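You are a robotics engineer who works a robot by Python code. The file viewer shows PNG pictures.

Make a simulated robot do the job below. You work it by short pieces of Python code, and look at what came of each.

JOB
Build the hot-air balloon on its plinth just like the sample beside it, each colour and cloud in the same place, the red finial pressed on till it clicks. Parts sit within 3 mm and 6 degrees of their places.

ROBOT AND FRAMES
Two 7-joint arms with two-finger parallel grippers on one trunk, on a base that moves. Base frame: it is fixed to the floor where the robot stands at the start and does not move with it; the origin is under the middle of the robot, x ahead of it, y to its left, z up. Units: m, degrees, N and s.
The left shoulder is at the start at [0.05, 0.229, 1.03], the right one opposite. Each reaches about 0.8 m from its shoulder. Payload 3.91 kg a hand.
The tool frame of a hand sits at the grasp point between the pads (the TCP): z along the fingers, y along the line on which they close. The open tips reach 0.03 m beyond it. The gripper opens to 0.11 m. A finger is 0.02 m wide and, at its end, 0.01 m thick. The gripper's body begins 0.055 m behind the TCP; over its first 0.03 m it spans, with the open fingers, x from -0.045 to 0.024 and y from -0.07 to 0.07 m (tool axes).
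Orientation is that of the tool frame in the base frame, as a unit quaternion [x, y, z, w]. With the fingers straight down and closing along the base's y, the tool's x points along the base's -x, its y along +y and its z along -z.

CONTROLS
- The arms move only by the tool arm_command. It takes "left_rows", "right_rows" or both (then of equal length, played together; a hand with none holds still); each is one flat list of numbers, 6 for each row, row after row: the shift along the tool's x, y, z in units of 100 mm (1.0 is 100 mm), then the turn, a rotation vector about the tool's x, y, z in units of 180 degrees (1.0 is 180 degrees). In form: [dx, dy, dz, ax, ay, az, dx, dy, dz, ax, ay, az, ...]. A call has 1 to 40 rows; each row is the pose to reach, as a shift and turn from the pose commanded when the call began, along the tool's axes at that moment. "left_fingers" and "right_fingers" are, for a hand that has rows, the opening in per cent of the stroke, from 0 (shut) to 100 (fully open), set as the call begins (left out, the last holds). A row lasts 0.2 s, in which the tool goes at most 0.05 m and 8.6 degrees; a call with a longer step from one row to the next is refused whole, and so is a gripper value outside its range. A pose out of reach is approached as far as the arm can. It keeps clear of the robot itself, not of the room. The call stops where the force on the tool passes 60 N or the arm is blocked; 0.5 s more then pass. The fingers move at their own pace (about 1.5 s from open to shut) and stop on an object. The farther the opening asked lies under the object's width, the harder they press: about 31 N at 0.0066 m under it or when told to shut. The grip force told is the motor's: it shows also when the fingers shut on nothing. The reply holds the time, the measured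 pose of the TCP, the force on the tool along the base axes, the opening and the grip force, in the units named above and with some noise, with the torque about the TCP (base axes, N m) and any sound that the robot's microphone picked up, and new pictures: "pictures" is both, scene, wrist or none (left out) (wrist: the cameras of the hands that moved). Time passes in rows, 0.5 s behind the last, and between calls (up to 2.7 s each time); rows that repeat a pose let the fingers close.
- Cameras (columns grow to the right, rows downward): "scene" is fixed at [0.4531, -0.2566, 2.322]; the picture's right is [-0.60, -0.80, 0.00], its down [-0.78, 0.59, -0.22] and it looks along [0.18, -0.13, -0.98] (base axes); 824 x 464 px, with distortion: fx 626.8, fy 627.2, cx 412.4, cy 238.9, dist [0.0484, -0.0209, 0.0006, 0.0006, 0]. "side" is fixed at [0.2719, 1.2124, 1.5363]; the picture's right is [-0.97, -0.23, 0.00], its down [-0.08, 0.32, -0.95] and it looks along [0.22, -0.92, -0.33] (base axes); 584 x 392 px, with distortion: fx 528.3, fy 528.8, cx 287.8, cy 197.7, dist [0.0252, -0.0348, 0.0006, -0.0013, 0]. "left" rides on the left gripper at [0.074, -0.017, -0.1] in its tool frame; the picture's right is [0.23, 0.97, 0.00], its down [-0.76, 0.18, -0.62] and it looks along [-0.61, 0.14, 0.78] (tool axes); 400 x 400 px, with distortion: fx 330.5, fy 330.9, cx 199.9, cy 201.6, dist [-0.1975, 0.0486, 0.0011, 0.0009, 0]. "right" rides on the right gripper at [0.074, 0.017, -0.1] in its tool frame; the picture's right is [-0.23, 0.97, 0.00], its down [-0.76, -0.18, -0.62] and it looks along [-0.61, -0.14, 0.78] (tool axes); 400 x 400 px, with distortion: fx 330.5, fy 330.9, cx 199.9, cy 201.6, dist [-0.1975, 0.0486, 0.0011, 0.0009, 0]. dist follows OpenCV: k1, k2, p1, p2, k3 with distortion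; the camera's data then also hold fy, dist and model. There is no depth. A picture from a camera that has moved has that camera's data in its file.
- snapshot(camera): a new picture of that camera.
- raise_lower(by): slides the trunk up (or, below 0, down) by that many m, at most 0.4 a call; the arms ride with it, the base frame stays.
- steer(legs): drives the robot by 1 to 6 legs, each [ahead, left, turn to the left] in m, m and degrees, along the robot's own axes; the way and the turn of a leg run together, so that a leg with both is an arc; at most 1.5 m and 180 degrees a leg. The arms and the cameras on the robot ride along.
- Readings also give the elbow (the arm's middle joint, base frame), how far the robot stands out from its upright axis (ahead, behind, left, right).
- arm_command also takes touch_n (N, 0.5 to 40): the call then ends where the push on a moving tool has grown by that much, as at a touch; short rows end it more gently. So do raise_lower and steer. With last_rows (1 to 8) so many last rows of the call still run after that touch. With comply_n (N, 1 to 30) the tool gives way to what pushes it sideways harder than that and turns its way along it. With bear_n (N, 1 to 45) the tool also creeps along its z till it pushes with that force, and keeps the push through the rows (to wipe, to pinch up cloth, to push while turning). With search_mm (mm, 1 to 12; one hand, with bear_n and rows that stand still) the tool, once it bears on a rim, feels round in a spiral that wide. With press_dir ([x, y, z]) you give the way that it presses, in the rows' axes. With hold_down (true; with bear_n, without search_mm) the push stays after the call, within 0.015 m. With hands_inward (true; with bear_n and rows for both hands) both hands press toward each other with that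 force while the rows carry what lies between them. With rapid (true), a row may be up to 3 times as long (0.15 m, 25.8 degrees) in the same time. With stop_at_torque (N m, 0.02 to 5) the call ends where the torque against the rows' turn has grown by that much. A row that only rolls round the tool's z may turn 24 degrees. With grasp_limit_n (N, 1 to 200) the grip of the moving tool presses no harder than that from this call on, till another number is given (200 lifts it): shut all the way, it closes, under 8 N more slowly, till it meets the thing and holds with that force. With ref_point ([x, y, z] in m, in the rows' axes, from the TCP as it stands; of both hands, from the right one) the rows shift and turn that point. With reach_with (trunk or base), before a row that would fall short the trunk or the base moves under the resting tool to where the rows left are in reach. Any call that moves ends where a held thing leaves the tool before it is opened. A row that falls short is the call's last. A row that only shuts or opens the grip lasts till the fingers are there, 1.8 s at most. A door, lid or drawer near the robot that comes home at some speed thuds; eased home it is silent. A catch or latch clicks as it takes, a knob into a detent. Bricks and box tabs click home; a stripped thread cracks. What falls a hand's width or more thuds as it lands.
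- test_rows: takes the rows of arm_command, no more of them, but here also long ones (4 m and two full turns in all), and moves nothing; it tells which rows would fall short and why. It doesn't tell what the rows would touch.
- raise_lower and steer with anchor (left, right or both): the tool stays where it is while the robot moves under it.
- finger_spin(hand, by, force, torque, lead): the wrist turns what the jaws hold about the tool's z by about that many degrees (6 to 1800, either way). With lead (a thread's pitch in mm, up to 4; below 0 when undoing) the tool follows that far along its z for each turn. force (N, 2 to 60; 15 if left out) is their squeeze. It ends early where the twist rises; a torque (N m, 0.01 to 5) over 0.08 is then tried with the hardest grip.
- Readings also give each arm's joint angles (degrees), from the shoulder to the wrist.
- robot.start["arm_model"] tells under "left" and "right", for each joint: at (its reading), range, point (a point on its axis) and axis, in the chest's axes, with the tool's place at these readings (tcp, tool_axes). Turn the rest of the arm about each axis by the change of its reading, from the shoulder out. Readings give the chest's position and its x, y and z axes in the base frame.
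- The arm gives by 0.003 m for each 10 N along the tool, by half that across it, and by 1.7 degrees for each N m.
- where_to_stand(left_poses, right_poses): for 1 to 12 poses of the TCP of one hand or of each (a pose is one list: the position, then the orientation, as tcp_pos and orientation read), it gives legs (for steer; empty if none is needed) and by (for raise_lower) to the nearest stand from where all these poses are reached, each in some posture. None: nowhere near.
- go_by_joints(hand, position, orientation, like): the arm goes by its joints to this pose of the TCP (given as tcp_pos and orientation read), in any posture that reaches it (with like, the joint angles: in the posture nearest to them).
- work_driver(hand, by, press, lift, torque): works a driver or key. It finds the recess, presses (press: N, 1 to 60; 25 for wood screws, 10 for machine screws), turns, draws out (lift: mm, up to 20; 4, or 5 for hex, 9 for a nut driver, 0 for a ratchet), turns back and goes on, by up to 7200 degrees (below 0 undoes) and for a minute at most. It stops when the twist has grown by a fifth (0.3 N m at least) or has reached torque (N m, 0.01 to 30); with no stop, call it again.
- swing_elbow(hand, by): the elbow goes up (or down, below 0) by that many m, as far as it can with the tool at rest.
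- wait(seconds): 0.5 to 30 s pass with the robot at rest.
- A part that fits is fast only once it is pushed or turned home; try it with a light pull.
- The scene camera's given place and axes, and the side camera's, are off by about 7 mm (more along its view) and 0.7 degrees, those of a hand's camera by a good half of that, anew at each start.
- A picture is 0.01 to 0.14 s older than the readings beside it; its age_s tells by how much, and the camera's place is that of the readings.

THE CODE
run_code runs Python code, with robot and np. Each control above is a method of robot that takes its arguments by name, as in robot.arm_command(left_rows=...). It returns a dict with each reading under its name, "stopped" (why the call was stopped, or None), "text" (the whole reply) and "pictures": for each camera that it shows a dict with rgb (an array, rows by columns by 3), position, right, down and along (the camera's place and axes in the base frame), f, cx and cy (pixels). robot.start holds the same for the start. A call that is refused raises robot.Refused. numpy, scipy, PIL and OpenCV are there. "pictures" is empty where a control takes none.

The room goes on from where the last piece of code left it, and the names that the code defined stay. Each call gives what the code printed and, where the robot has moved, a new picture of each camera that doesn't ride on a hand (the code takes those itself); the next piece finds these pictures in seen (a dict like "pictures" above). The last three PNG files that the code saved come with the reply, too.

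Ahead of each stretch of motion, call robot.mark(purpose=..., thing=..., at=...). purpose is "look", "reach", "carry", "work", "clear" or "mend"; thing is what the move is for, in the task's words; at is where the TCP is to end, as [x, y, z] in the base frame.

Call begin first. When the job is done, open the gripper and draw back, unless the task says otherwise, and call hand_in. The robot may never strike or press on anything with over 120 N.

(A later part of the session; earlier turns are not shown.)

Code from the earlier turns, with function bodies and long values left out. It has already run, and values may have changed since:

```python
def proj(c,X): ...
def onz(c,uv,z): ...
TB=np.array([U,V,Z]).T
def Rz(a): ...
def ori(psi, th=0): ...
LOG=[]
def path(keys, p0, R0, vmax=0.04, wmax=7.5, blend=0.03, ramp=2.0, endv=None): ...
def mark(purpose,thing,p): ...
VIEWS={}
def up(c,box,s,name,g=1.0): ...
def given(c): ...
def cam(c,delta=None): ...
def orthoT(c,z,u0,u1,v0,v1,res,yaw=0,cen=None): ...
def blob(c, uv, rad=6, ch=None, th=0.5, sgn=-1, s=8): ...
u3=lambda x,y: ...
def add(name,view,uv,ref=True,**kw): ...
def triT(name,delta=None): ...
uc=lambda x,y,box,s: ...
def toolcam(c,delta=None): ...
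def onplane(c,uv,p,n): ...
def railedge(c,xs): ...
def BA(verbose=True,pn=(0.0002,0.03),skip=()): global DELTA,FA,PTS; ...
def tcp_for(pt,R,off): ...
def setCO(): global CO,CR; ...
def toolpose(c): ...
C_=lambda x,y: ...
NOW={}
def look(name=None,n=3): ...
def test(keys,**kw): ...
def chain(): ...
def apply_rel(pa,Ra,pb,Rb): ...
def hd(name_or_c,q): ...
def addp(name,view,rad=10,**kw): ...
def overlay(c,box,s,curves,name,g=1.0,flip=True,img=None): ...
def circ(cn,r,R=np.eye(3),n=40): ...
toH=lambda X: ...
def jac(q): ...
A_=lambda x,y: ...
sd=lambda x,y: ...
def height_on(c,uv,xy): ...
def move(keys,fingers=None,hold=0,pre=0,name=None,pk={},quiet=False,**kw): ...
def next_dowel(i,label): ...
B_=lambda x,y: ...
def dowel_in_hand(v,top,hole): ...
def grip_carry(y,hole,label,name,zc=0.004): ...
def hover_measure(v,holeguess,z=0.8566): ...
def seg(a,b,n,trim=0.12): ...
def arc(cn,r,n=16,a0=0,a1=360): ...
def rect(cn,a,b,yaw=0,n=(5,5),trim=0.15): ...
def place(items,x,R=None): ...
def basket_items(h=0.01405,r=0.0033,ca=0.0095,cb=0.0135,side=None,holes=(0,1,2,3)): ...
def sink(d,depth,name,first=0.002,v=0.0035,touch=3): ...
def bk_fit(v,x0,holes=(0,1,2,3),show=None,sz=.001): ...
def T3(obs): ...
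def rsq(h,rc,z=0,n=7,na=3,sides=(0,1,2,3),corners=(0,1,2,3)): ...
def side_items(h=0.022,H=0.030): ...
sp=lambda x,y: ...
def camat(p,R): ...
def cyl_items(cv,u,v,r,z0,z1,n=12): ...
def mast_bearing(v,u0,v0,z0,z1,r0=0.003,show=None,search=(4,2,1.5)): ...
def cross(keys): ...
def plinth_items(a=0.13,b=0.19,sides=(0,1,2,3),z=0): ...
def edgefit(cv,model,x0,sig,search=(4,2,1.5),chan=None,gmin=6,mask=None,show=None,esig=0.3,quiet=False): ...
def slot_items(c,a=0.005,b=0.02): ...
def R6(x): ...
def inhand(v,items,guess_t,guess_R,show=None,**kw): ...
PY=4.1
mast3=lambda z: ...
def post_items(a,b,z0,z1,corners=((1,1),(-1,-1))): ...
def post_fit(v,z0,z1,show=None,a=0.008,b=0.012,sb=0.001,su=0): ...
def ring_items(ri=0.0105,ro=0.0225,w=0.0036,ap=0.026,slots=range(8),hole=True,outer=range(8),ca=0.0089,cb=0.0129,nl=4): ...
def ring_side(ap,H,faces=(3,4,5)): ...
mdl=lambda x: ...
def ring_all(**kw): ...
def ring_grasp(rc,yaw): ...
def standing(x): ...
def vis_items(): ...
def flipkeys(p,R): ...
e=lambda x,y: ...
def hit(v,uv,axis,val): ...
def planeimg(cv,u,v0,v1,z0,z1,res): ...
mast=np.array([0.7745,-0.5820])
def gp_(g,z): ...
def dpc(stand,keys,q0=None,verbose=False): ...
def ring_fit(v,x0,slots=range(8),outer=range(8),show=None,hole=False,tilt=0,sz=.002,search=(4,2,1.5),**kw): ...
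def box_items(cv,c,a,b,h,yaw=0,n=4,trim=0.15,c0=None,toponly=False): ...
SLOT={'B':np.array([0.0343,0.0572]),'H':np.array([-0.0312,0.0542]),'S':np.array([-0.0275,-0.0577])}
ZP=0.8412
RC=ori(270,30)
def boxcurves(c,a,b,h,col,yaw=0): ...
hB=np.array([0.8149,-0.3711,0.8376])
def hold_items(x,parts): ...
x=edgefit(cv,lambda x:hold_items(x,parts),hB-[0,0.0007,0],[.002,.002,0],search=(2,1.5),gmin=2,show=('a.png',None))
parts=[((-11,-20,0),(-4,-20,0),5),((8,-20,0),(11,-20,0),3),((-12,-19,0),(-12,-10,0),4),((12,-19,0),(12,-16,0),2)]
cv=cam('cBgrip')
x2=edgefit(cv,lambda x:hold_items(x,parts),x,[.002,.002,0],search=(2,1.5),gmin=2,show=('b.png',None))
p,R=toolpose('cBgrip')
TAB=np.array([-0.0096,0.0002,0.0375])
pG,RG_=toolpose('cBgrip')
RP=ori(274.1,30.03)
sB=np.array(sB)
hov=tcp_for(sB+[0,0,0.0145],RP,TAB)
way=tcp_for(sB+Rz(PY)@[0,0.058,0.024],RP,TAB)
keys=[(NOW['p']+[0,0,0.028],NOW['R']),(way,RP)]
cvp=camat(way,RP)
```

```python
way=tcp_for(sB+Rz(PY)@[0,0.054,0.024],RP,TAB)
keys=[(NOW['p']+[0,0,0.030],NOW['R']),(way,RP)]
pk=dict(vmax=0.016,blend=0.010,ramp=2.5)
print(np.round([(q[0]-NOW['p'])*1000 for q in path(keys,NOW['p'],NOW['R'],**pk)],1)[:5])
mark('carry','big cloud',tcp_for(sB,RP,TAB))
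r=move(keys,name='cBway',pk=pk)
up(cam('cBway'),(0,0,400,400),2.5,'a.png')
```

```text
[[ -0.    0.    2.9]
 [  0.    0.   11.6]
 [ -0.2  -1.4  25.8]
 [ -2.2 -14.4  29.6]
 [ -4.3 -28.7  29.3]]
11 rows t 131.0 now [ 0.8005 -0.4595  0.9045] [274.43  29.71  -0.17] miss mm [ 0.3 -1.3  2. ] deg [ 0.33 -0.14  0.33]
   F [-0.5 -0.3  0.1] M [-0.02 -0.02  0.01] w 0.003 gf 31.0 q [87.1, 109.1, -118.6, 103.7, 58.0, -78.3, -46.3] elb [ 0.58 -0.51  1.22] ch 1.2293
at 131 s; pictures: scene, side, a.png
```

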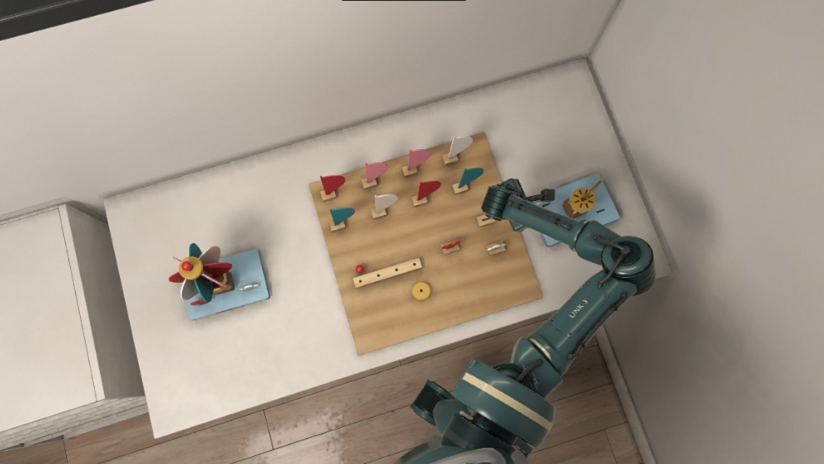

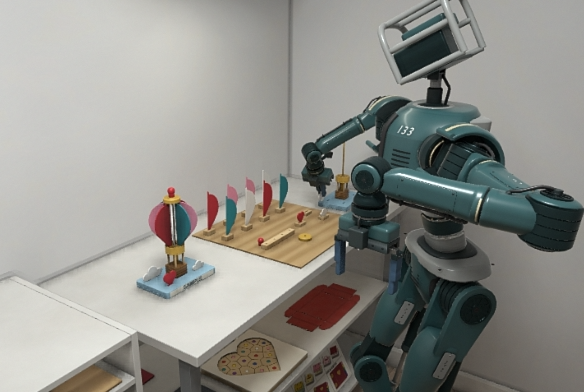

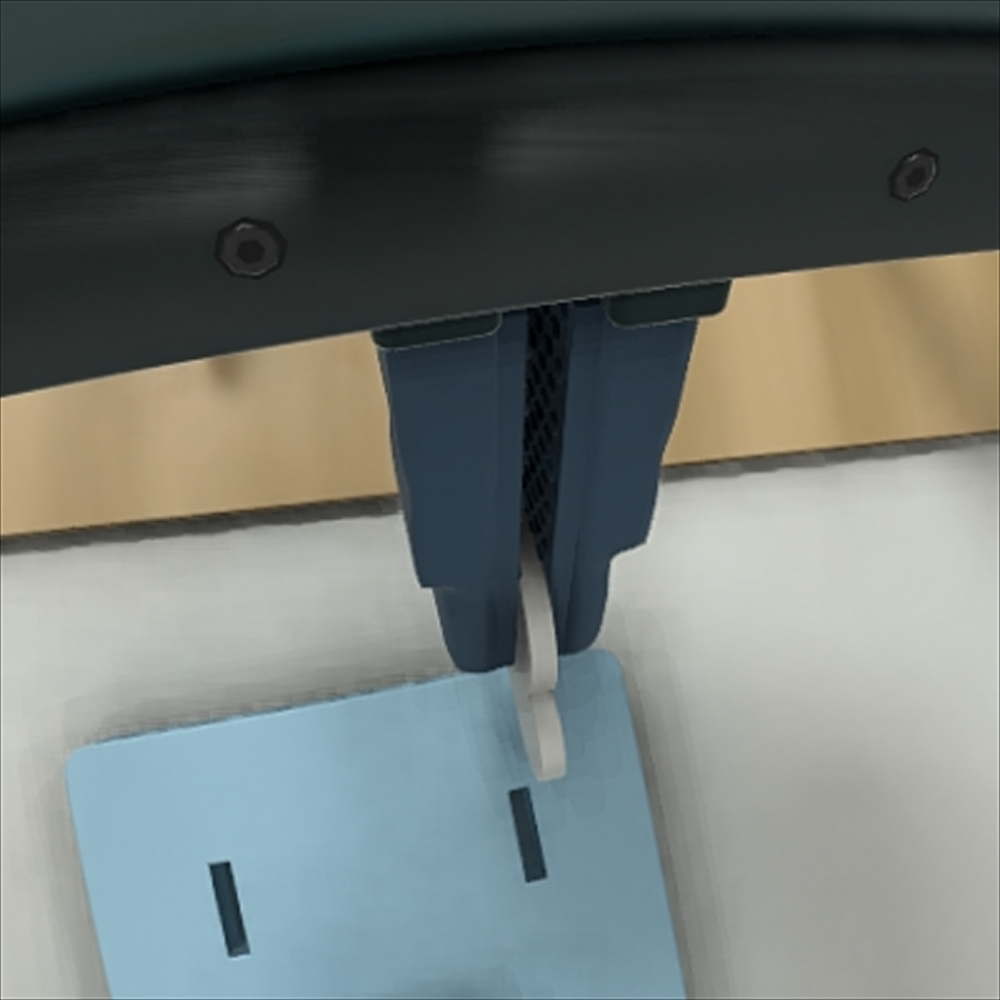

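```python
cv=cam('cBway')
sH=np.r_[mast[:2],ZP]+Rz(PY)@[*SLOT['H'],0]
def slotfit(cv,c0,yaw=PY,show=None,free=True,search=(4,2,1.5),size=(0.00455,0.0207)):
    s=0.0005 if free else 0
    return edgefit(cv,lambda x:place(slot_items([0,0,0],x[4],x[5]),x),[*c0,yaw,*size],[.003,.003,0,1 if free else 0,s,s],search=search,gmin=5,show=show)
xb=slotfit(cv,sB,show=('a.png',None)); xh=slotfit(cv,sH,show=('b.png',None))
print(Rz(-PY)@(xh[:3]-xb[:3]), np.array(SLOT['H'])-SLOT['B'])
# plinth edges
for nm,pp in dict(front=[(72,800),(88,890),(105,980)],back=[(630,720),(655,850),(680,970)],left=[(120,739),(250,711),(420,674)]).items():
    X=np.array([onz(cv,uc(x,y,(0,0,400,400),2.5),ZP) for x,y in pp]); print(nm,np.round((X-xb[:3])@Rz(PY)*1000,1).tolist())
```

```text
fit 0.80379 -0.52195 0.8412 3.9711 0.0047732 0.020775 | sd 5e-05 8e-05 0 0.5 0.0001 0.0002 n 16 / 16 mad 0.05
fit 0.73827 -0.52978 0.8412 3.8451 0.0046653 0.020776 | sd 5e-05 9e-05 0 0.5 0.0001 0.0002 n 16 / 16 mad 0.05
[-0.0659 -0.0031  0.    ] [-0.0655 -0.003 ]
front [[-95.2, 25.7, 0.0], [-95.6, 5.9, 0.0], [-96.3, -14.3, 0.0]]
back [[27.4, 19.5, 0.0], [27.2, -10.4, 0.0], [27.6, -39.4, 0.0]]
left [[-82.2, 37.0, 0.0], [-53.3, 38.1, 0.0], [-16.1, 39.1, 0.0]]
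at 131 s; pictures: a.png, b.png
```

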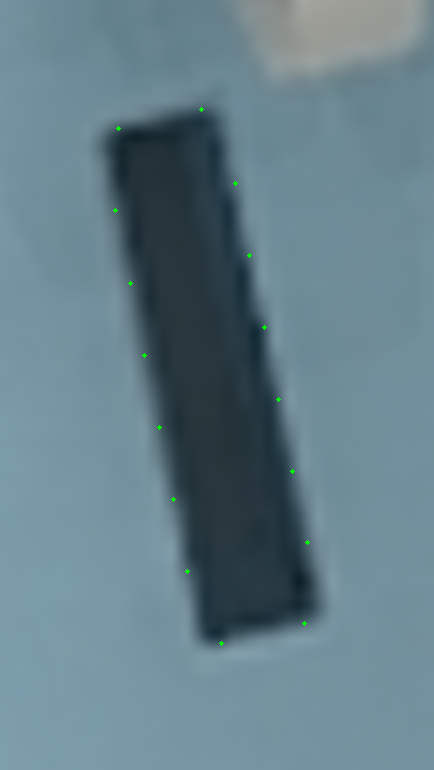

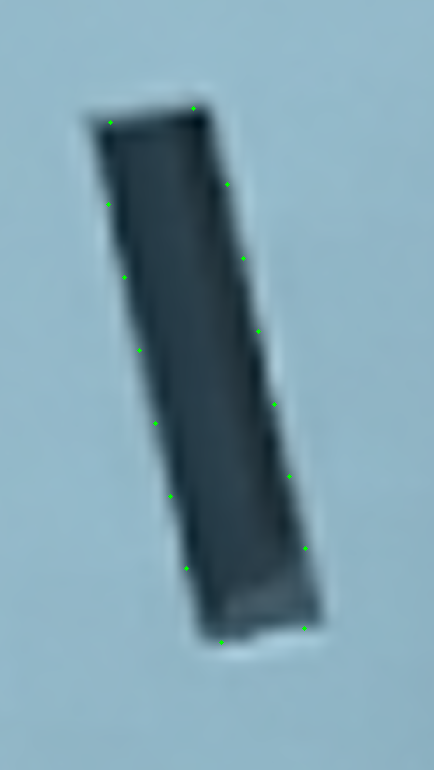

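```python
def pl_edges(af,ab,bl,front=(-0.016,0.028),back=(-0.042,0.028),left=((-0.088,-0.025),),n=10):
    it=[]
    if front: it.append((*seg([af,front[0],0],[af,front[1],0],n,0),0))
    if back: it.append((*seg([ab,back[0],0],[ab,back[1],0],n,0),0))
    for l in left: it.append((*seg([l[0],bl,0],[l[1],bl,0],n,0),0))
    return it
blue=lambda im: im[...,2]-im[...,0]
for ch in (blue,None):
    e=edgefit(cv,lambda x:place(pl_edges(x[0],x[1],x[2]),np.r_[xb[:3],x[3]]),[-0.0957,0.0274,0.038,PY],[.002,.002,.002,1],chan=ch,gmin=3,show=('a.png',None))
for k,it in enumerate(['front','back','left']):
    edgefit(cv,lambda x:place([pl_edges(x[0],x[1],x[2],n=20)[k]],np.r_[xb[:3],x[3]]),e,[.002*(k==0),.002*(k==1),.002*(k==2),1],chan=blue,gmin=3)
```

```text
fit -0.095894 0.027949 0.037649 4.1833 | sd 6e-05 6e-05 0.0001 0.1 n 30 / 30 mad 0.05
fit -0.095628 0.027723 0.036904 4.1191 | sd 6e-05 7e-05 0.0001 0.1 n 30 / 30 mad 0.09
fit -0.095903 0.027723 0.036904 4.2436 | sd 4e-05 0 0 0.2 n 20 / 20 mad 0.05
fit -0.095628 0.027953 0.036904 4.1442 | sd 0 4e-05 0 0.1 n 20 / 20 mad 0.05
fit -0.095628 0.027723 0.037696 4.2098 | sd 0 0 0.0001 0.1 n 20 / 20 mad 0.1
at 131 s; pictures: a.png
```

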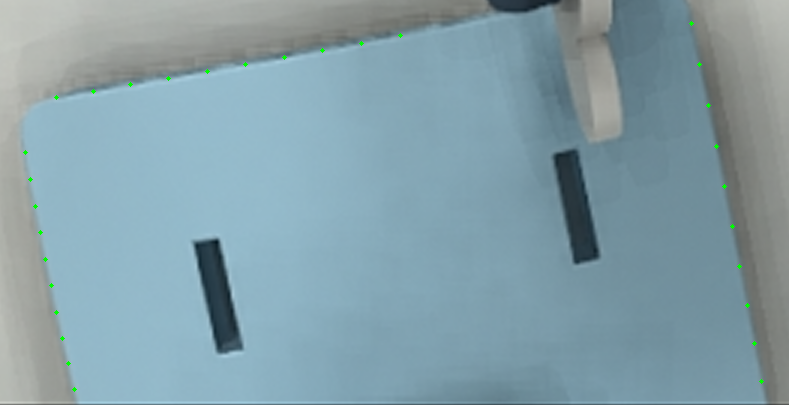

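```python
PLE=(-0.0959,0.02795,0.0377); dH=np.array([-0.0659,-0.0031,0])
sB=xb[:3].copy(); RP=ori(274.1,30.03)
hov=tcp_for(sB+[0,0,0.0165],RP,TAB)
r=move([(hov,RP)],name='cBhov',pk=dict(vmax=0.014,ramp=2))
def plfit(v,x0,slots,front=(-0.05,0.028),back=(-0.06,0.028),left=((-0.088,-0.03),),show='a.png',tilt=0):
    cv=cam(v); it=pl_edges(*PLE,front=front,back=back,left=left,n=14)
    sl=sum([[(a,t,1) for a,t,_ in slot_items(d,0.0047,0.02078)] for d in slots],[])
    x=edgefit(cv,lambda x:place(it,x,R6(x)),[*x0,4.18,0,0],[.003,.003,.002,1,tilt,tilt],chan=blue,gmin=3,show=(show,None))
    for d in slots:
        y=slotfit(cv,x[:3]+Rz(x[3])@d,x[3],free=False,size=(0.0047,0.02078)); print('   slot resid',np.round(Rz(-x[3])@(y[:3]-x[:3])*1000-d*1000,2))
    return x
x=plfit('cBhov',sB,[dH])
p,R=toolpose('cBhov'); print('tab - slot',Rz(-PY)@(p+R@TAB-x[:3])*1000)
up(cam('cBhov'),(0,0,400,400),2.5,'b.png')
```

```text
6 rows t 132.5 now [ 0.8019 -0.5127  0.8937] [274.25  30.16   0.12] miss mm [-1.3 -1.2 -1.3] deg [-0.13  0.11  0.15]
   F [ 0.2 -0.9  0.7] M [ 0.01  0.   -0.02] w 0.003 gf 30.5 q [85.0, 111.5, -119.6, 97.0, 58.6, -71.6, -52.8] elb [ 0.57 -0.52  1.23] ch 1.2293
fit 0.80303 -0.52321 0.84034 4.1295 0 0 | sd 5e-05 0.0001 0.0001 0.08 0 0 n 38 / 42 mad 0.04
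fit 0.73745 -0.53014 0.84034 4.1295 0.0047 0.02078 | sd 5e-05 8e-05 0 0 0 0 n 16 / 16 mad 0.05
   slot resid [-0.02  0.91  0.  ]
tab - slot [-0.5904  0.0041 16.0965]
at 133 s; pictures: scene, side, a.png, b.png
```

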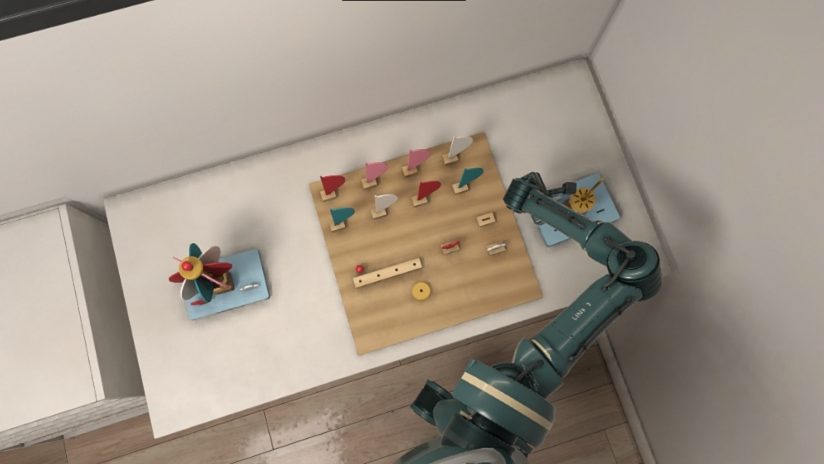

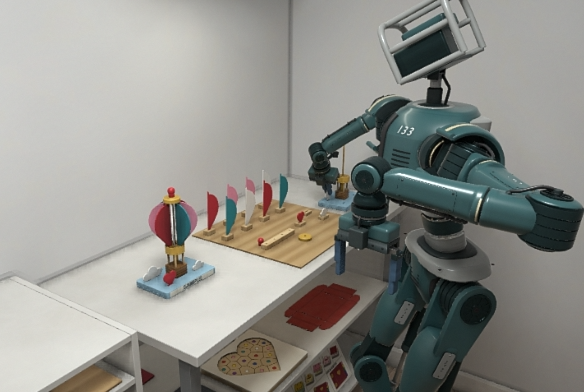

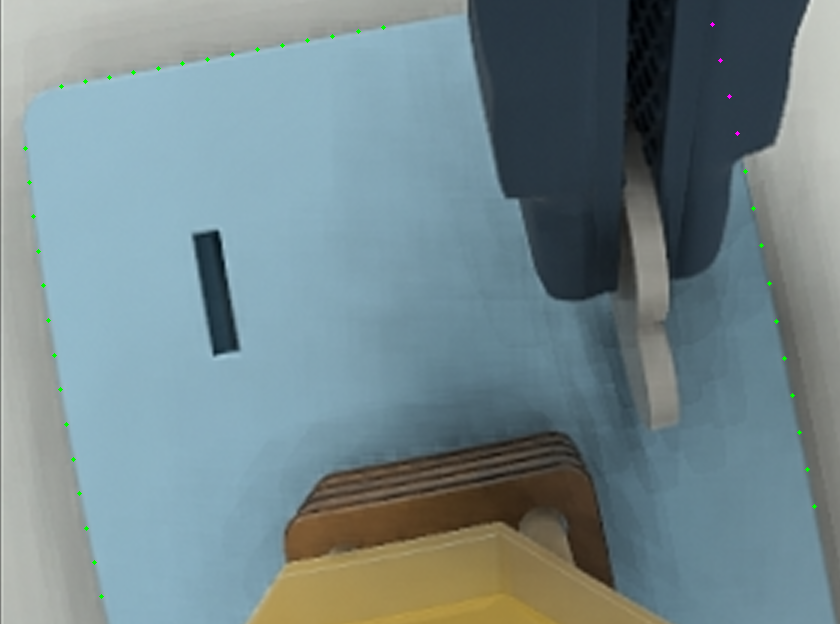

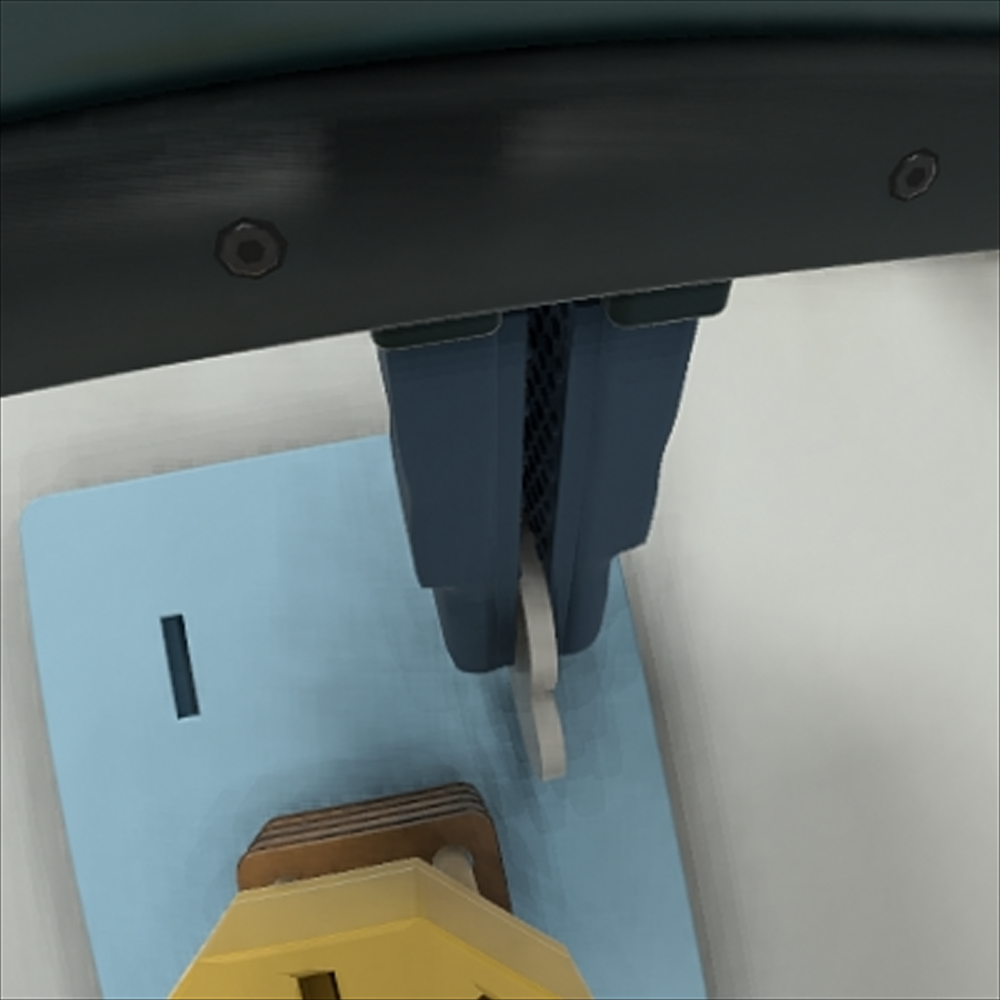

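```python
PLE=(-0.0959,0.02795,0.0368)
d=Rz(PY)@[0.0006,0.0009,0]
r=sink(d,0.0175,'cBdown',first=0.002,v=0.003,touch=3)
x=plfit('cBdown',x[:3]+[0,0.0009,0],[dH],back=(-0.06,0.0),left=((-0.085,-0.04),))
p,R=toolpose('cBdown'); print('tab - slot',Rz(-PY)@(p+R@TAB-x[:3])*1000)
up(cam('cBdown'),(100,40,330,270),4,'b.png')
```

```text
7 rows t 133.8 now [ 0.8026 -0.5103  0.8885] [274.24  30.19   0.12] miss mm [ 0.1  1.4 12.3] deg [-0.03 -0.   -0.01]
   F [-0.6 -0.5  0.4] M [ 0.    0.   -0.02] w 0.003 gf 31.2 q [84.8, 110.7, -120.3, 96.7, 58.6, -71.0, -52.0] elb [ 0.58 -0.51  1.23] ch 1.2293
    ["stopped in row 4 (right hand): the force on the tool changed by as much as was asked; the commanded pose now lies on the row's line, as far along as the tool got"]
fit 0.80294 -0.5226 0.83926 4.0407 0 0 | sd 5e-05 0.0001 9e-05 0.08 0 0 n 42 / 42 mad 0.04
fit 0.73738 -0.53036 0.83926 4.0407 0.0047 0.02078 | sd 5e-05 8e-05 0 0 0 0 n 16 / 16 mad 0.04
   slot resid [-0.05 -0.02  0.  ]
tab - slot [ 0.247   1.6886 11.969 ]
at 134 s; pictures: scene, side, a.png, b.png
```

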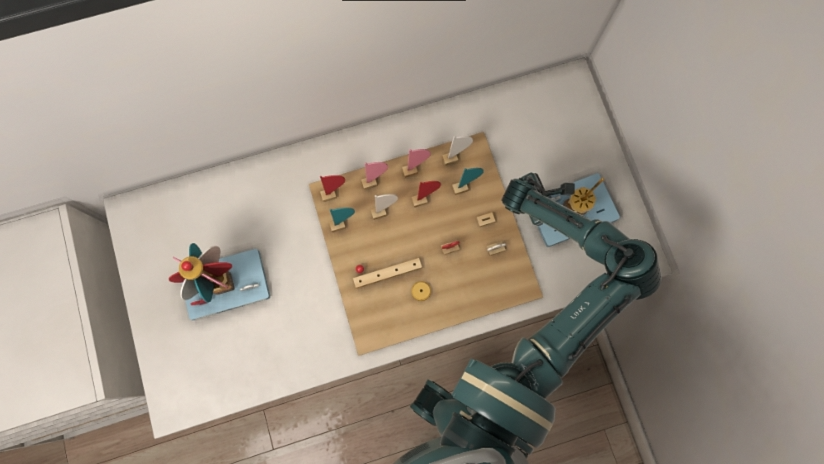

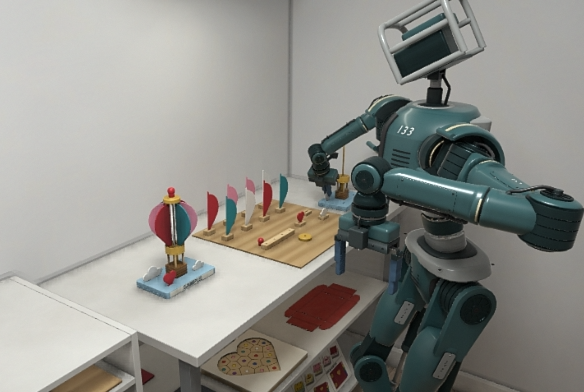

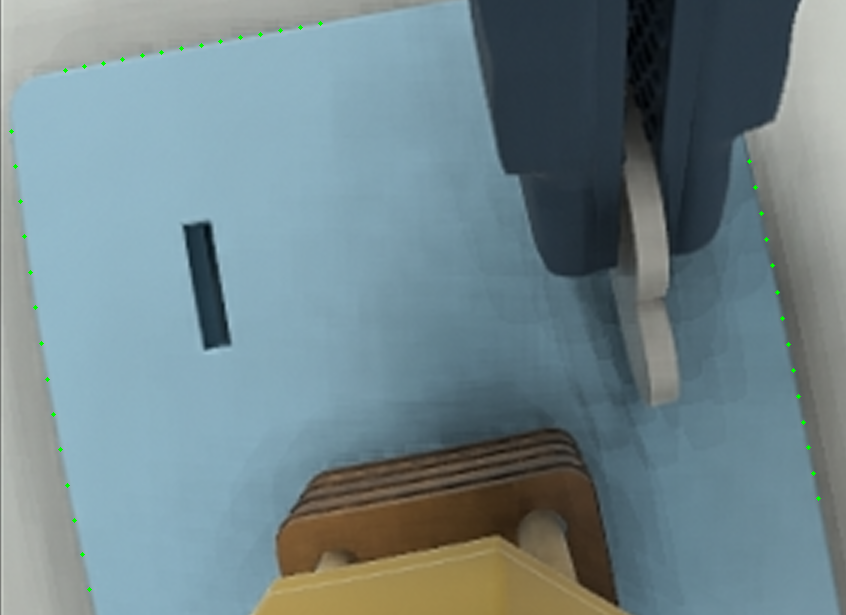

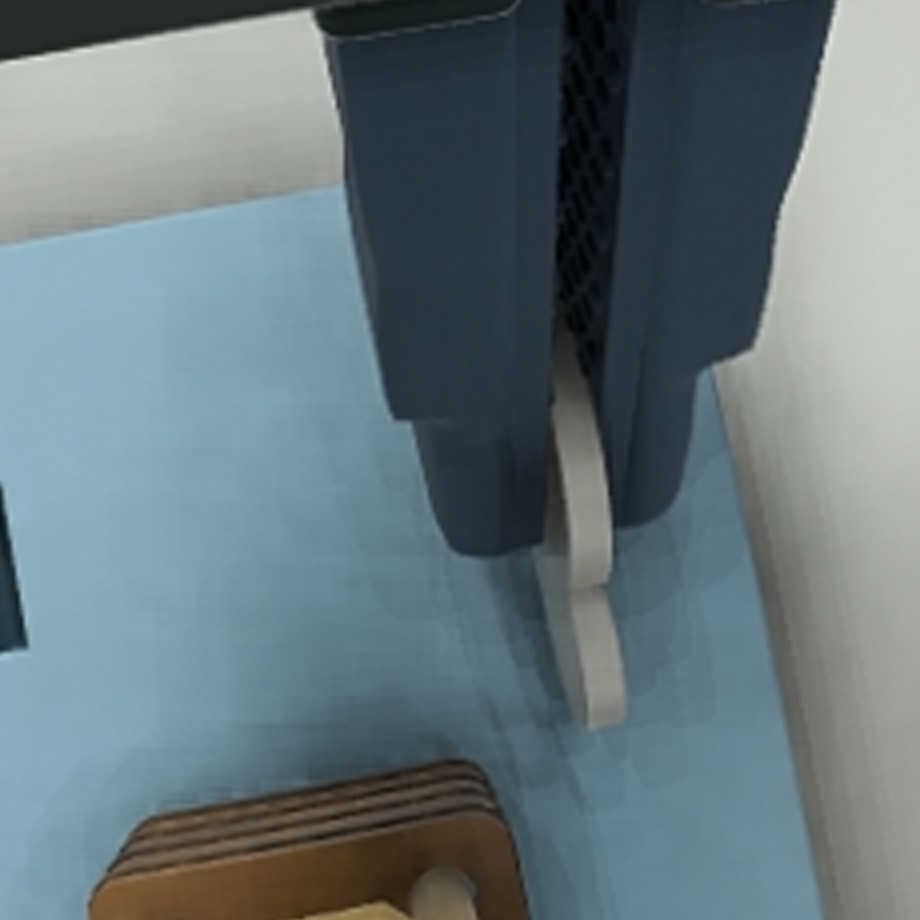

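```python
d=Rz(PY)@[-0.0002,-0.0017,0]
r=move([(NOW['p']+d+[0,0,0.0002],NOW['R'])],name='cBcor',pk=dict(vmax=0.001,ramp=0))
x=plfit('cBcor',x[:3],[dH],back=(-0.06,0.0),left=((-0.085,-0.04),))
p,R=toolpose('cBcor'); print('tab - slot',Rz(-PY)@(p+R@TAB-x[:3])*1000)
```

```text
2 rows t 134.2 now [ 0.8029 -0.5121  0.8898] [274.29  30.18   0.15] miss mm [ 0.4 -0.   1.1] deg [0.   0.03 0.05]
   F [-0.1 -0.1  0.4] M [ 0.01  0.   -0.02] w 0.003 gf 31.1 q [84.8, 110.9, -120.3, 96.6, 58.6, -70.8, -52.2] elb [ 0.57 -0.52  1.22] ch 1.2293
fit 0.80395 -0.52216 0.84067 4.1554 0 0 | sd 5e-05 0.0001 0.0001 0.08 0 0 n 42 / 42 mad 0.05
fit 0.73845 -0.53007 0.84067 4.1554 0.0047 0.02078 | sd 5e-05 8e-05 0 0 0 0 n 16 / 16 mad 0.05
   slot resid [-0.   -0.04  0.  ]
tab - slot [-0.5792 -0.4271 11.856 ]
at 134 s; pictures: scene, side, a.png
```

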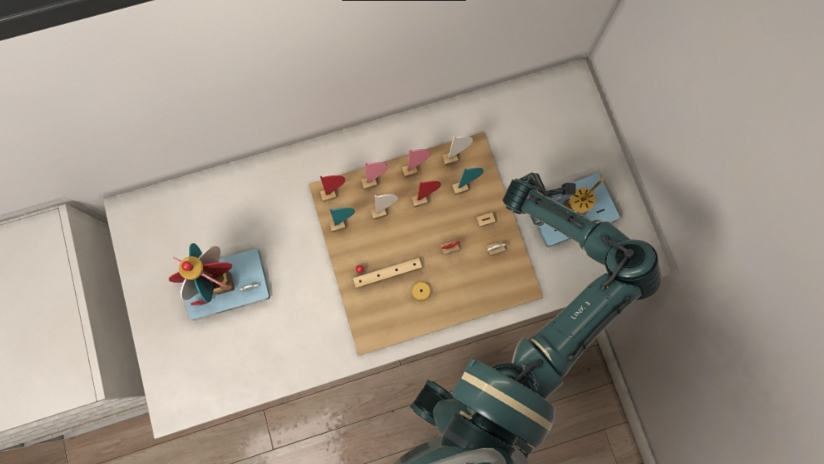

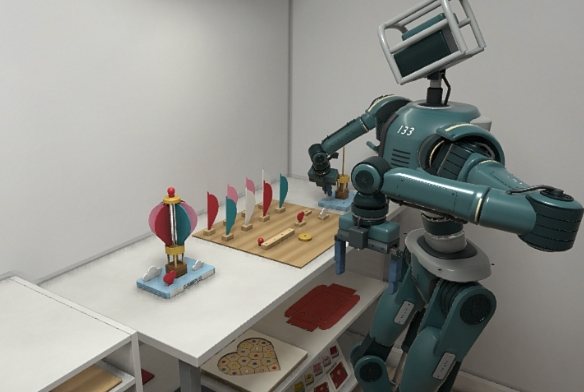

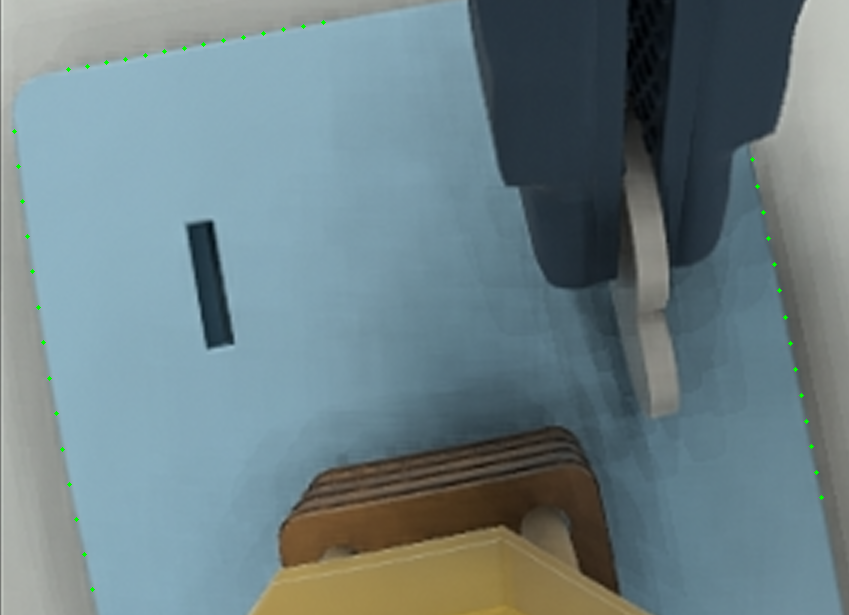

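```python
d=Rz(PY)@[0.0004,0.0001,0]
r=sink(d,0.013,'cBdown2',first=0.0005,v=0.0025,touch=4)
x=plfit('cBdown2',x[:3],[dH],back=(-0.06,-0.005),left=((-0.08,-0.04),))
p,R=toolpose('cBdown2'); print('tab - slot',Rz(-PY)@(p+R@TAB-x[:3])*1000)
```

```text
7 rows t 135.4 now [ 0.8024 -0.5113  0.8881] [274.19  30.12   0.09] miss mm [-0.9  0.7 11.3] deg [ 0.06 -0.06 -0.1 ]
   F [-0.1  0.6  0.8] M [-0.01  0.06 -0.01] w 0.003 gf 31.2 q [84.5, 110.6, -120.5, 96.3, 58.7, -70.5, -52.0] elb [ 0.57 -0.52  1.22] ch 1.2293
    ["stopped in row 4 (right hand): the force on the tool changed by as much as was asked; the commanded pose now lies on the row's line, as far along as the tool got"]
fit 0.80286 -0.52159 0.8401 4.0556 0 0 | sd 5e-05 0.0001 0.0001 0.08 0 0 n 42 / 42 mad 0.05
fit 0.73726 -0.52937 0.8401 4.0556 0.0047 0.02078 | sd 5e-05 9e-05 0 0 0 0 n 16 / 16 mad 0.06
   slot resid [-0.08 -0.02  0.  ]
tab - slot [ 0.0261 -0.1841 10.7443]
at 135 s; pictures: scene, side, a.png
```

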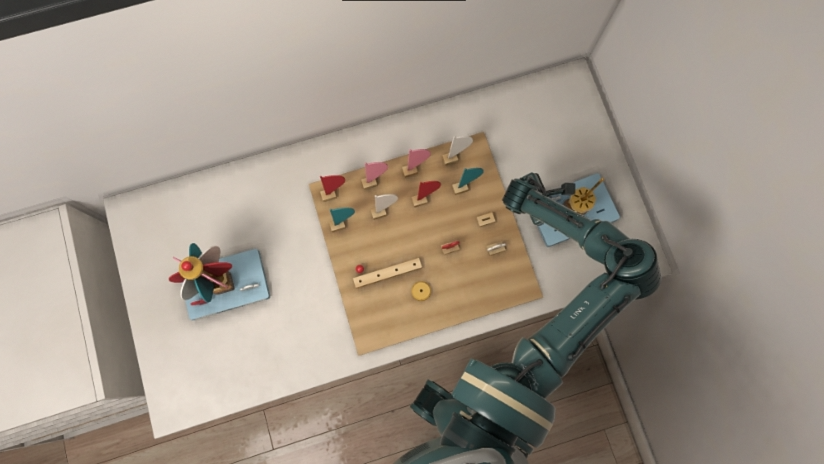

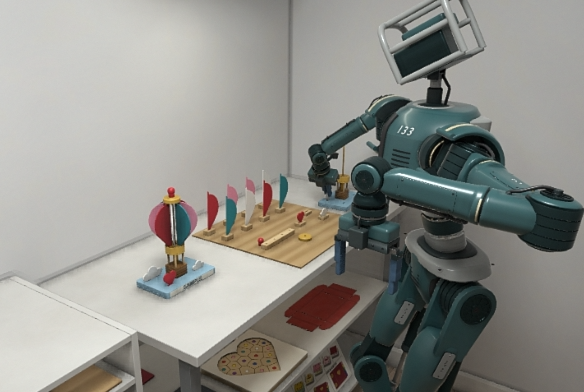

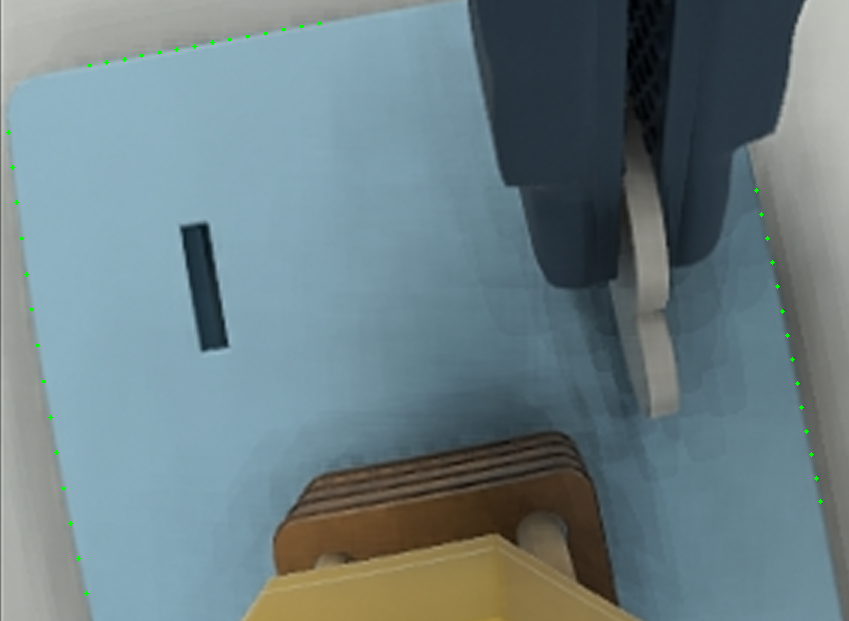

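```python
r=robot.snapshot(camera='right'); print([k for k in r.keys()]); print(r.get('text'))
tc=toolcam('cBdown2')
box=(160,70,220,170)
up(VIEWS['cBdown2'],box,10,'a.png'); up(VIEWS['cBgrip'],box,10,'b.png')
for h in LOG[-8:]: print(h['clock'],np.round(TB.T@np.array(h['right_ft_force']),1),np.round(TB.T@np.array(h['right_moment']),2))
```

```text
['stopped', 'text', 'taken', 'pictures']
taken
125.2 [ 0.7  0.  -0.3] [-0.   -0.02  0.01]
127.4 [-0.7 -0.   0.4] [ 0.   -0.01 -0.02]
128.4 [-0.1 -0.3  0.1] [0.02 0.04 0.  ]
131.0 [-0.5 -0.3  0.1] [-0.02 -0.02  0.01]
132.5 [ 0.2 -0.9  0.7] [ 0.01  0.   -0.02]
133.8 [-0.6 -0.5  0.4] [ 0.    0.   -0.02]
134.2 [-0.1 -0.1  0.4] [ 0.01  0.   -0.02]
135.4 [-0.1  0.6  0.8] [-0.01  0.06 -0.01]
at 135 s; pictures: a.png, b.png
```

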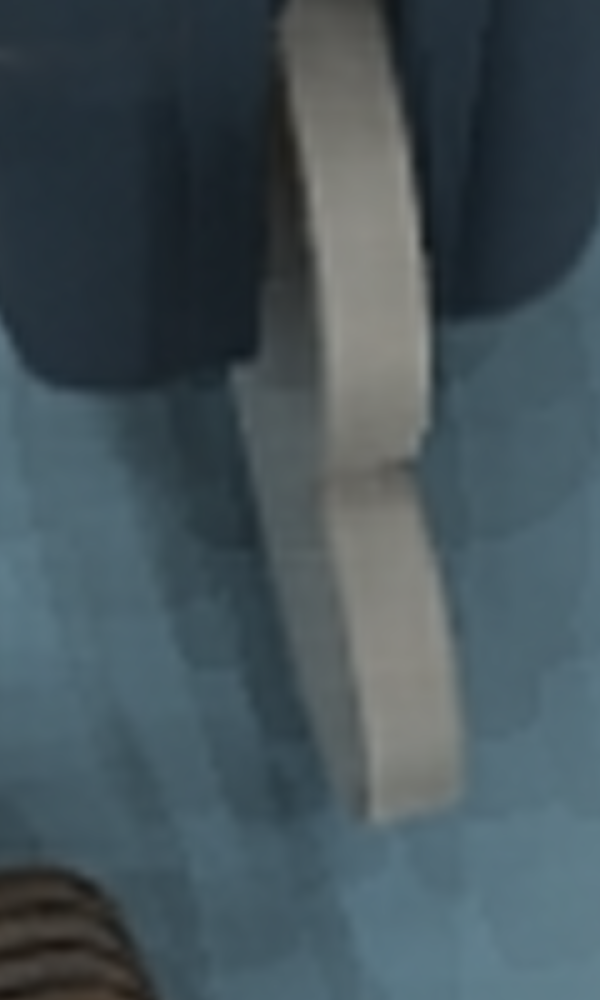

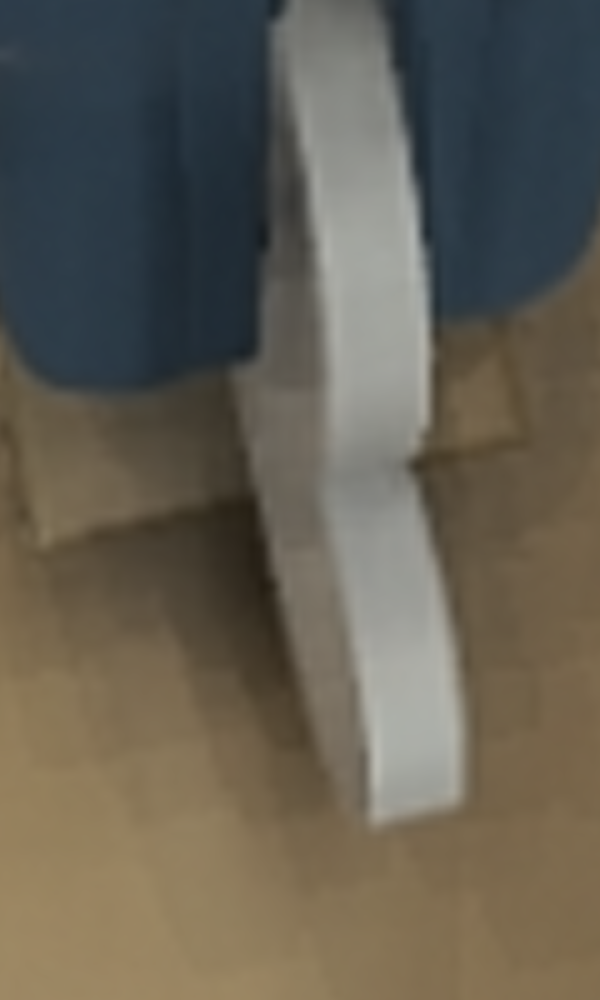

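```python
d=Rz(PY)@[-0.00035,0.0,0]
r=sink(d,0.012,'cBdown3',first=0.0003,v=0.002,touch=6)
x=plfit('cBdown3',x[:3],[dH],back=(-0.06,-0.005),left=((-0.08,-0.04),))
p,R=toolpose('cBdown3'); print('tab - slot',Rz(-PY)@(p+R@TAB-x[:3])*1000)
```

```text
8 rows t 137.2 now [ 0.8044 -0.5127  0.8782] [274.33  30.21   0.01] miss mm [ 2.4 -1.5  2.1] deg [-0.08 -0.09  0.14]
   F [0.1 0.  2.7] M [0.02 0.02 0.  ] w 0.003 gf 30.5 q [84.2, 109.1, -122.5, 95.2, 58.8, -68.4, -50.5] elb [ 0.58 -0.51  1.23] ch 1.2294
fit 0.80522 -0.5234 0.84095 4.1325 0 0 | sd 7e-05 0.0001 9e-05 0.1 0 0 n 36 / 42 mad 0.05
fit 0.7397 -0.53128 0.84095 4.1325 0.0047 0.02078 | sd 4e-05 8e-05 0 0 0 0 n 16 / 16 mad 0.05
   slot resid [-0.02 -0.05  0.  ]
tab - slot [-0.2181  0.1107  0.0185]
at 137 s; pictures: scene, side, a.png
```

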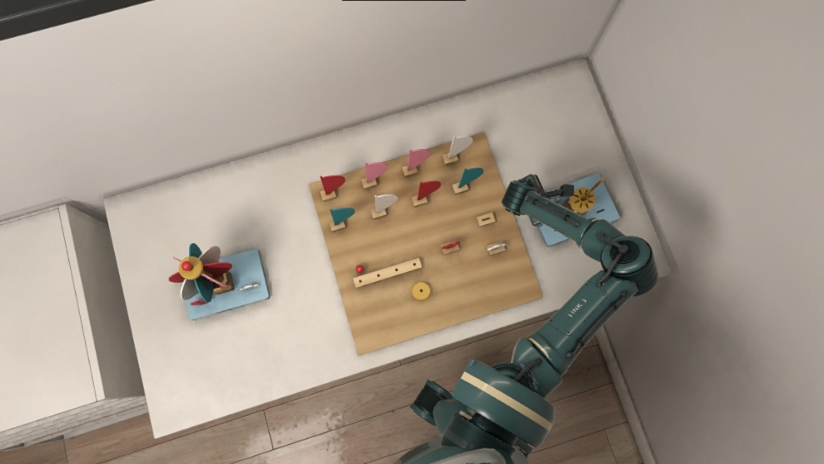

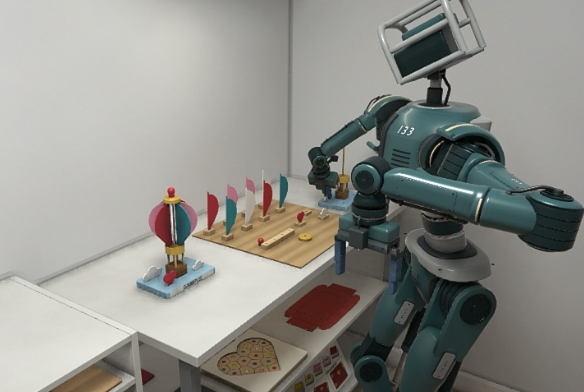

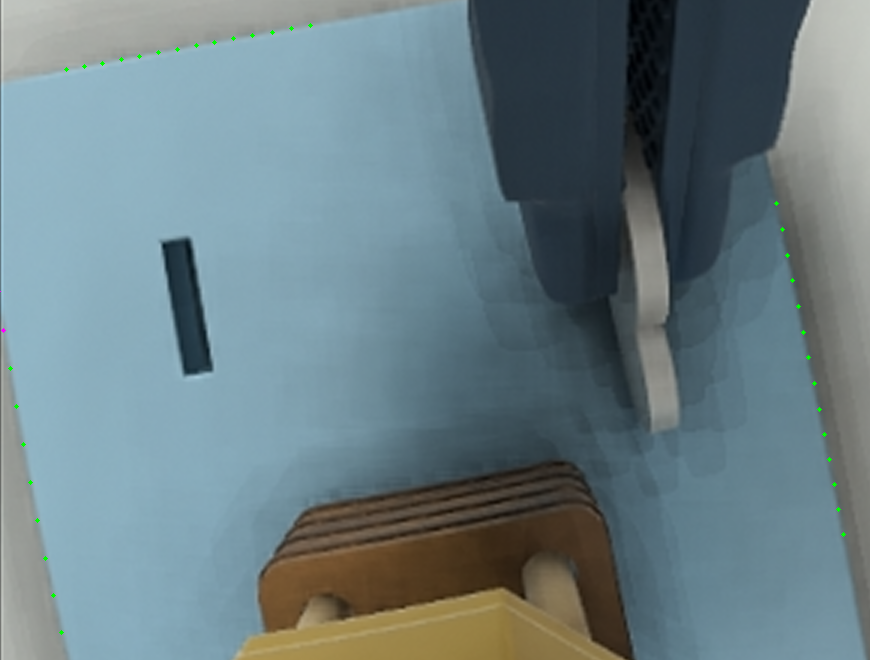

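```python
TAB=np.array([-0.0096,0.0,0.0375])
hH=np.array([0.7746,-0.2664,0.8376])
pg=tcp_for(hH+[0,0,0.0205],RC,[0,0,0.020]); pre=pg+[0,0,0.038]
p0=NOW['p']; up1=p0+Rz(PY)@[0,0.012,0.042]
mark('clear','big cloud',up1)
keys=[(up1,NOW['R']),(pre+[0,-0.06,0.006],RC),(pre,RC)]
test(keys,vmax=0.035,blend=0.015)
r=move([],fingers=15,pre=1,name='cBopen')
mark('reach','heart',pg)
r=move(keys,name='cHpre',pk=dict(vmax=0.035,blend=0.015,ramp=3))
cv=cam('cHpre')
overlay(cv,(130,60,330,260),4,boxcurves(hH,.024,.04,.011,(255,0,0)),'a.png')
up(cam('cBopen'),(100,40,330,270),4,'b.png')
```

```text
11 rows: every row is in reach
1 rows t 137.8 now [ 0.8034 -0.5111  0.8764] [274.29  30.24  -0.04] miss mm [-1.   1.6 -1.8] deg [-0.03 -0.05 -0.04]
   F [ 0.5 -0.5  0.4] M [ 0.01 -0.01  0.  ] w 0.0171 gf 0.0 q [84.1, 109.0, -122.7, 95.2, 58.8, -68.3, -50.3] elb [ 0.58 -0.51  1.23] ch 1.2293
12 rows t 140.5 now [ 0.777  -0.2569  0.9137] [269.78  30.35  -0.14] miss mm [ 2.4 -0.5  0.3] deg [-0.35 -0.14 -0.22]
   F [ 1.5  0.1 -0.4] M [-0.03  0.02  0.  ] w 0.0171 gf 0.1 q [81.1, 81.6, -110.2, 111.7, 70.1, -93.3, -12.3] elb [ 0.69 -0.41  1.21] ch 1.2308
at 141 s; pictures: scene, side, a.png, b.png
```

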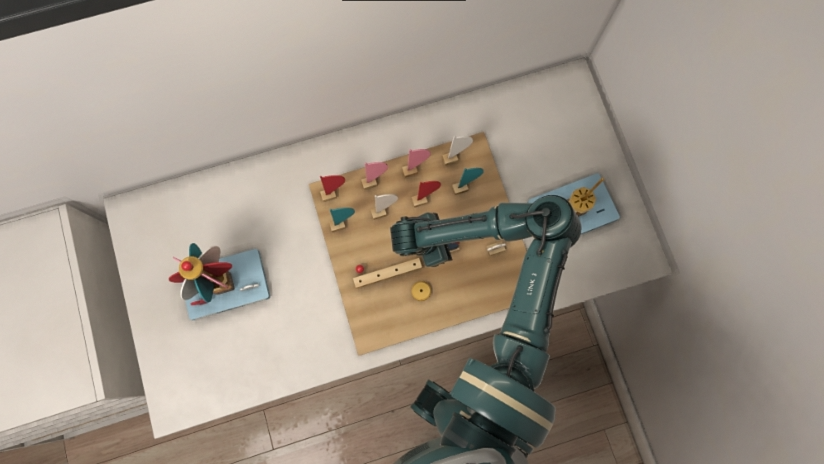

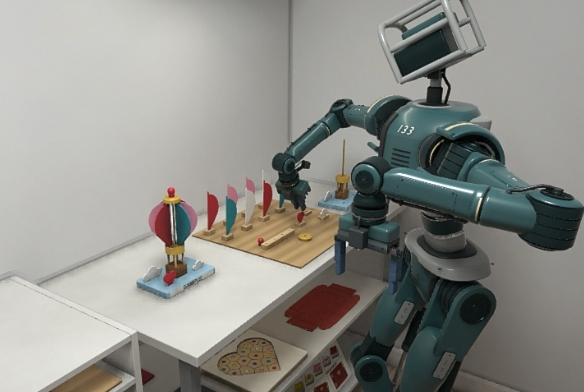

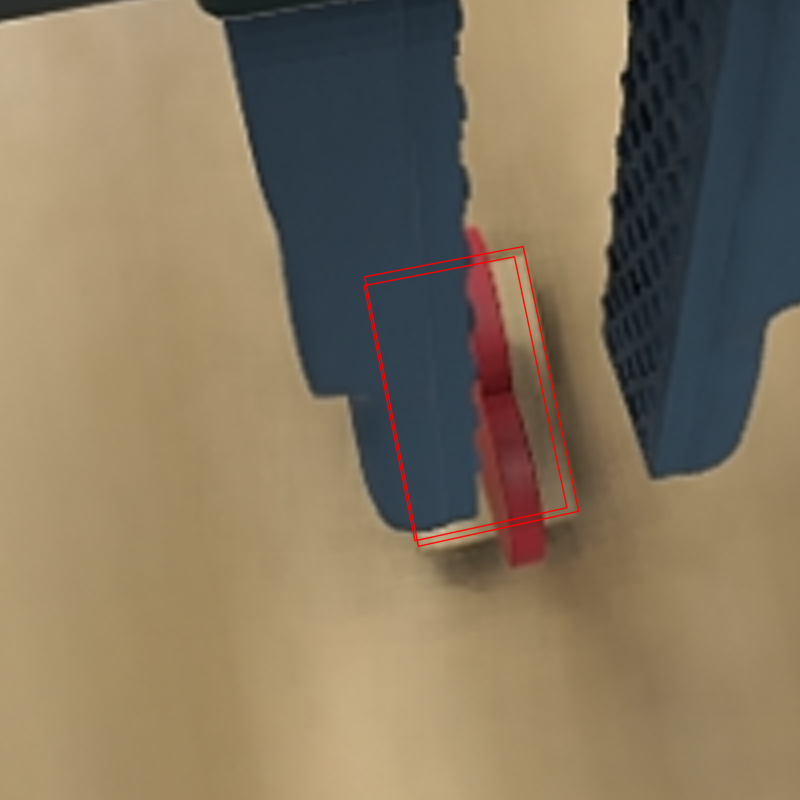

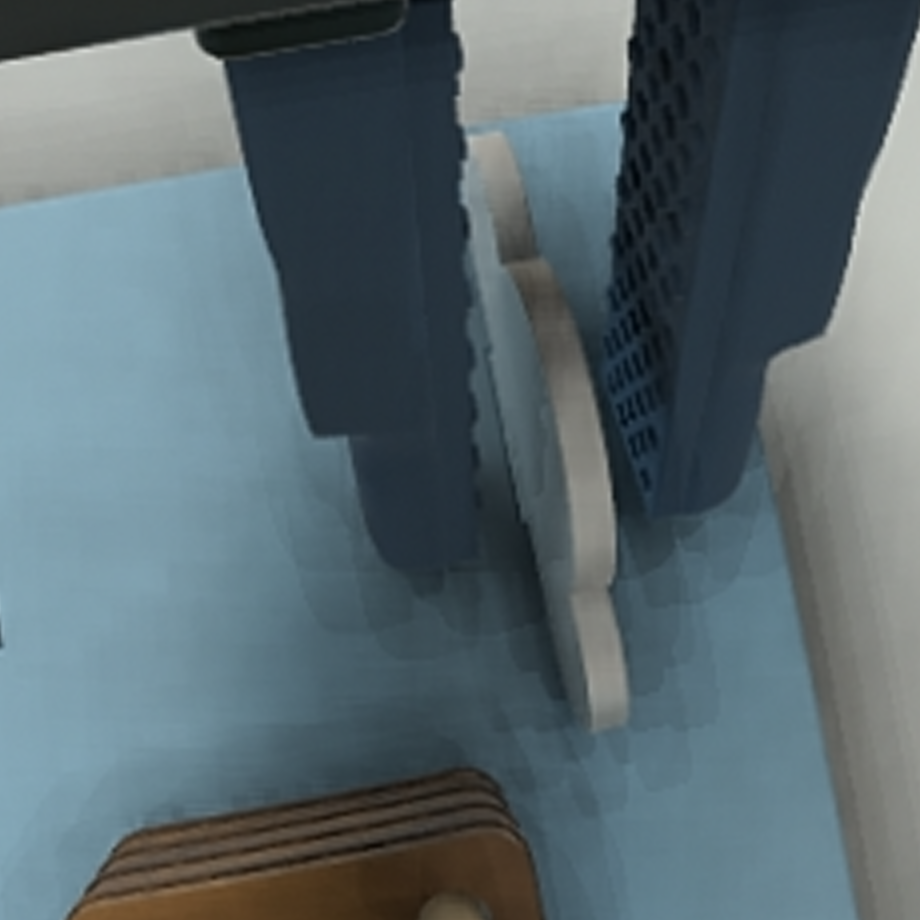

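```python
cv=cam('cHpre')
parts=[((-11,-20,0),(-3,-20,0),5),((8,-20,0),(11,-20,0),2),((8,20,0),(11,20,0),3),((12,18,0),(12,-18,0),8)]
x=edgefit(cv,lambda x:hold_items(x,parts),hH,[.002,.002,0],search=(2,1.5),gmin=2,show=('b.png',None))
print(x-hH)
if np.abs(x-hH).max()<0.002:
    hH=x.copy(); pg=tcp_for(hH+[0,0,0.0205],RC,[0,0,0.020])
    r=move([(pg,RC)],name='cHat',pk=dict(vmax=0.006,ramp=1.5),touch_n=3)
    overlay(cam('cHat'),(130,60,330,260),4,boxcurves(hH,.024,.04,.011,(255,0,0)),'a.png')
```

```text
fit 0.77447 -0.2674 0.8376 | sd 9e-05 0.0001 0 n 18 / 18 mad 0.23
[-0.0001 -0.001   0.    ]
8 rows t 142.6 now [ 0.7734 -0.2572  0.8754] [269.72  29.6    0.29] miss mm [-1.1  0.2 -0.1] deg [ 0.4   0.29 -0.28]
   F [ 0.   0.5 -0.7] M [-0.01  0.03  0.01] w 0.0171 gf 0.1 q [80.2, 78.2, -116.3, 108.0, 69.2, -86.0, -10.6] elb [ 0.7  -0.4   1.21] ch 1.2312
at 143 s; pictures: scene, side, b.png, a.png
```

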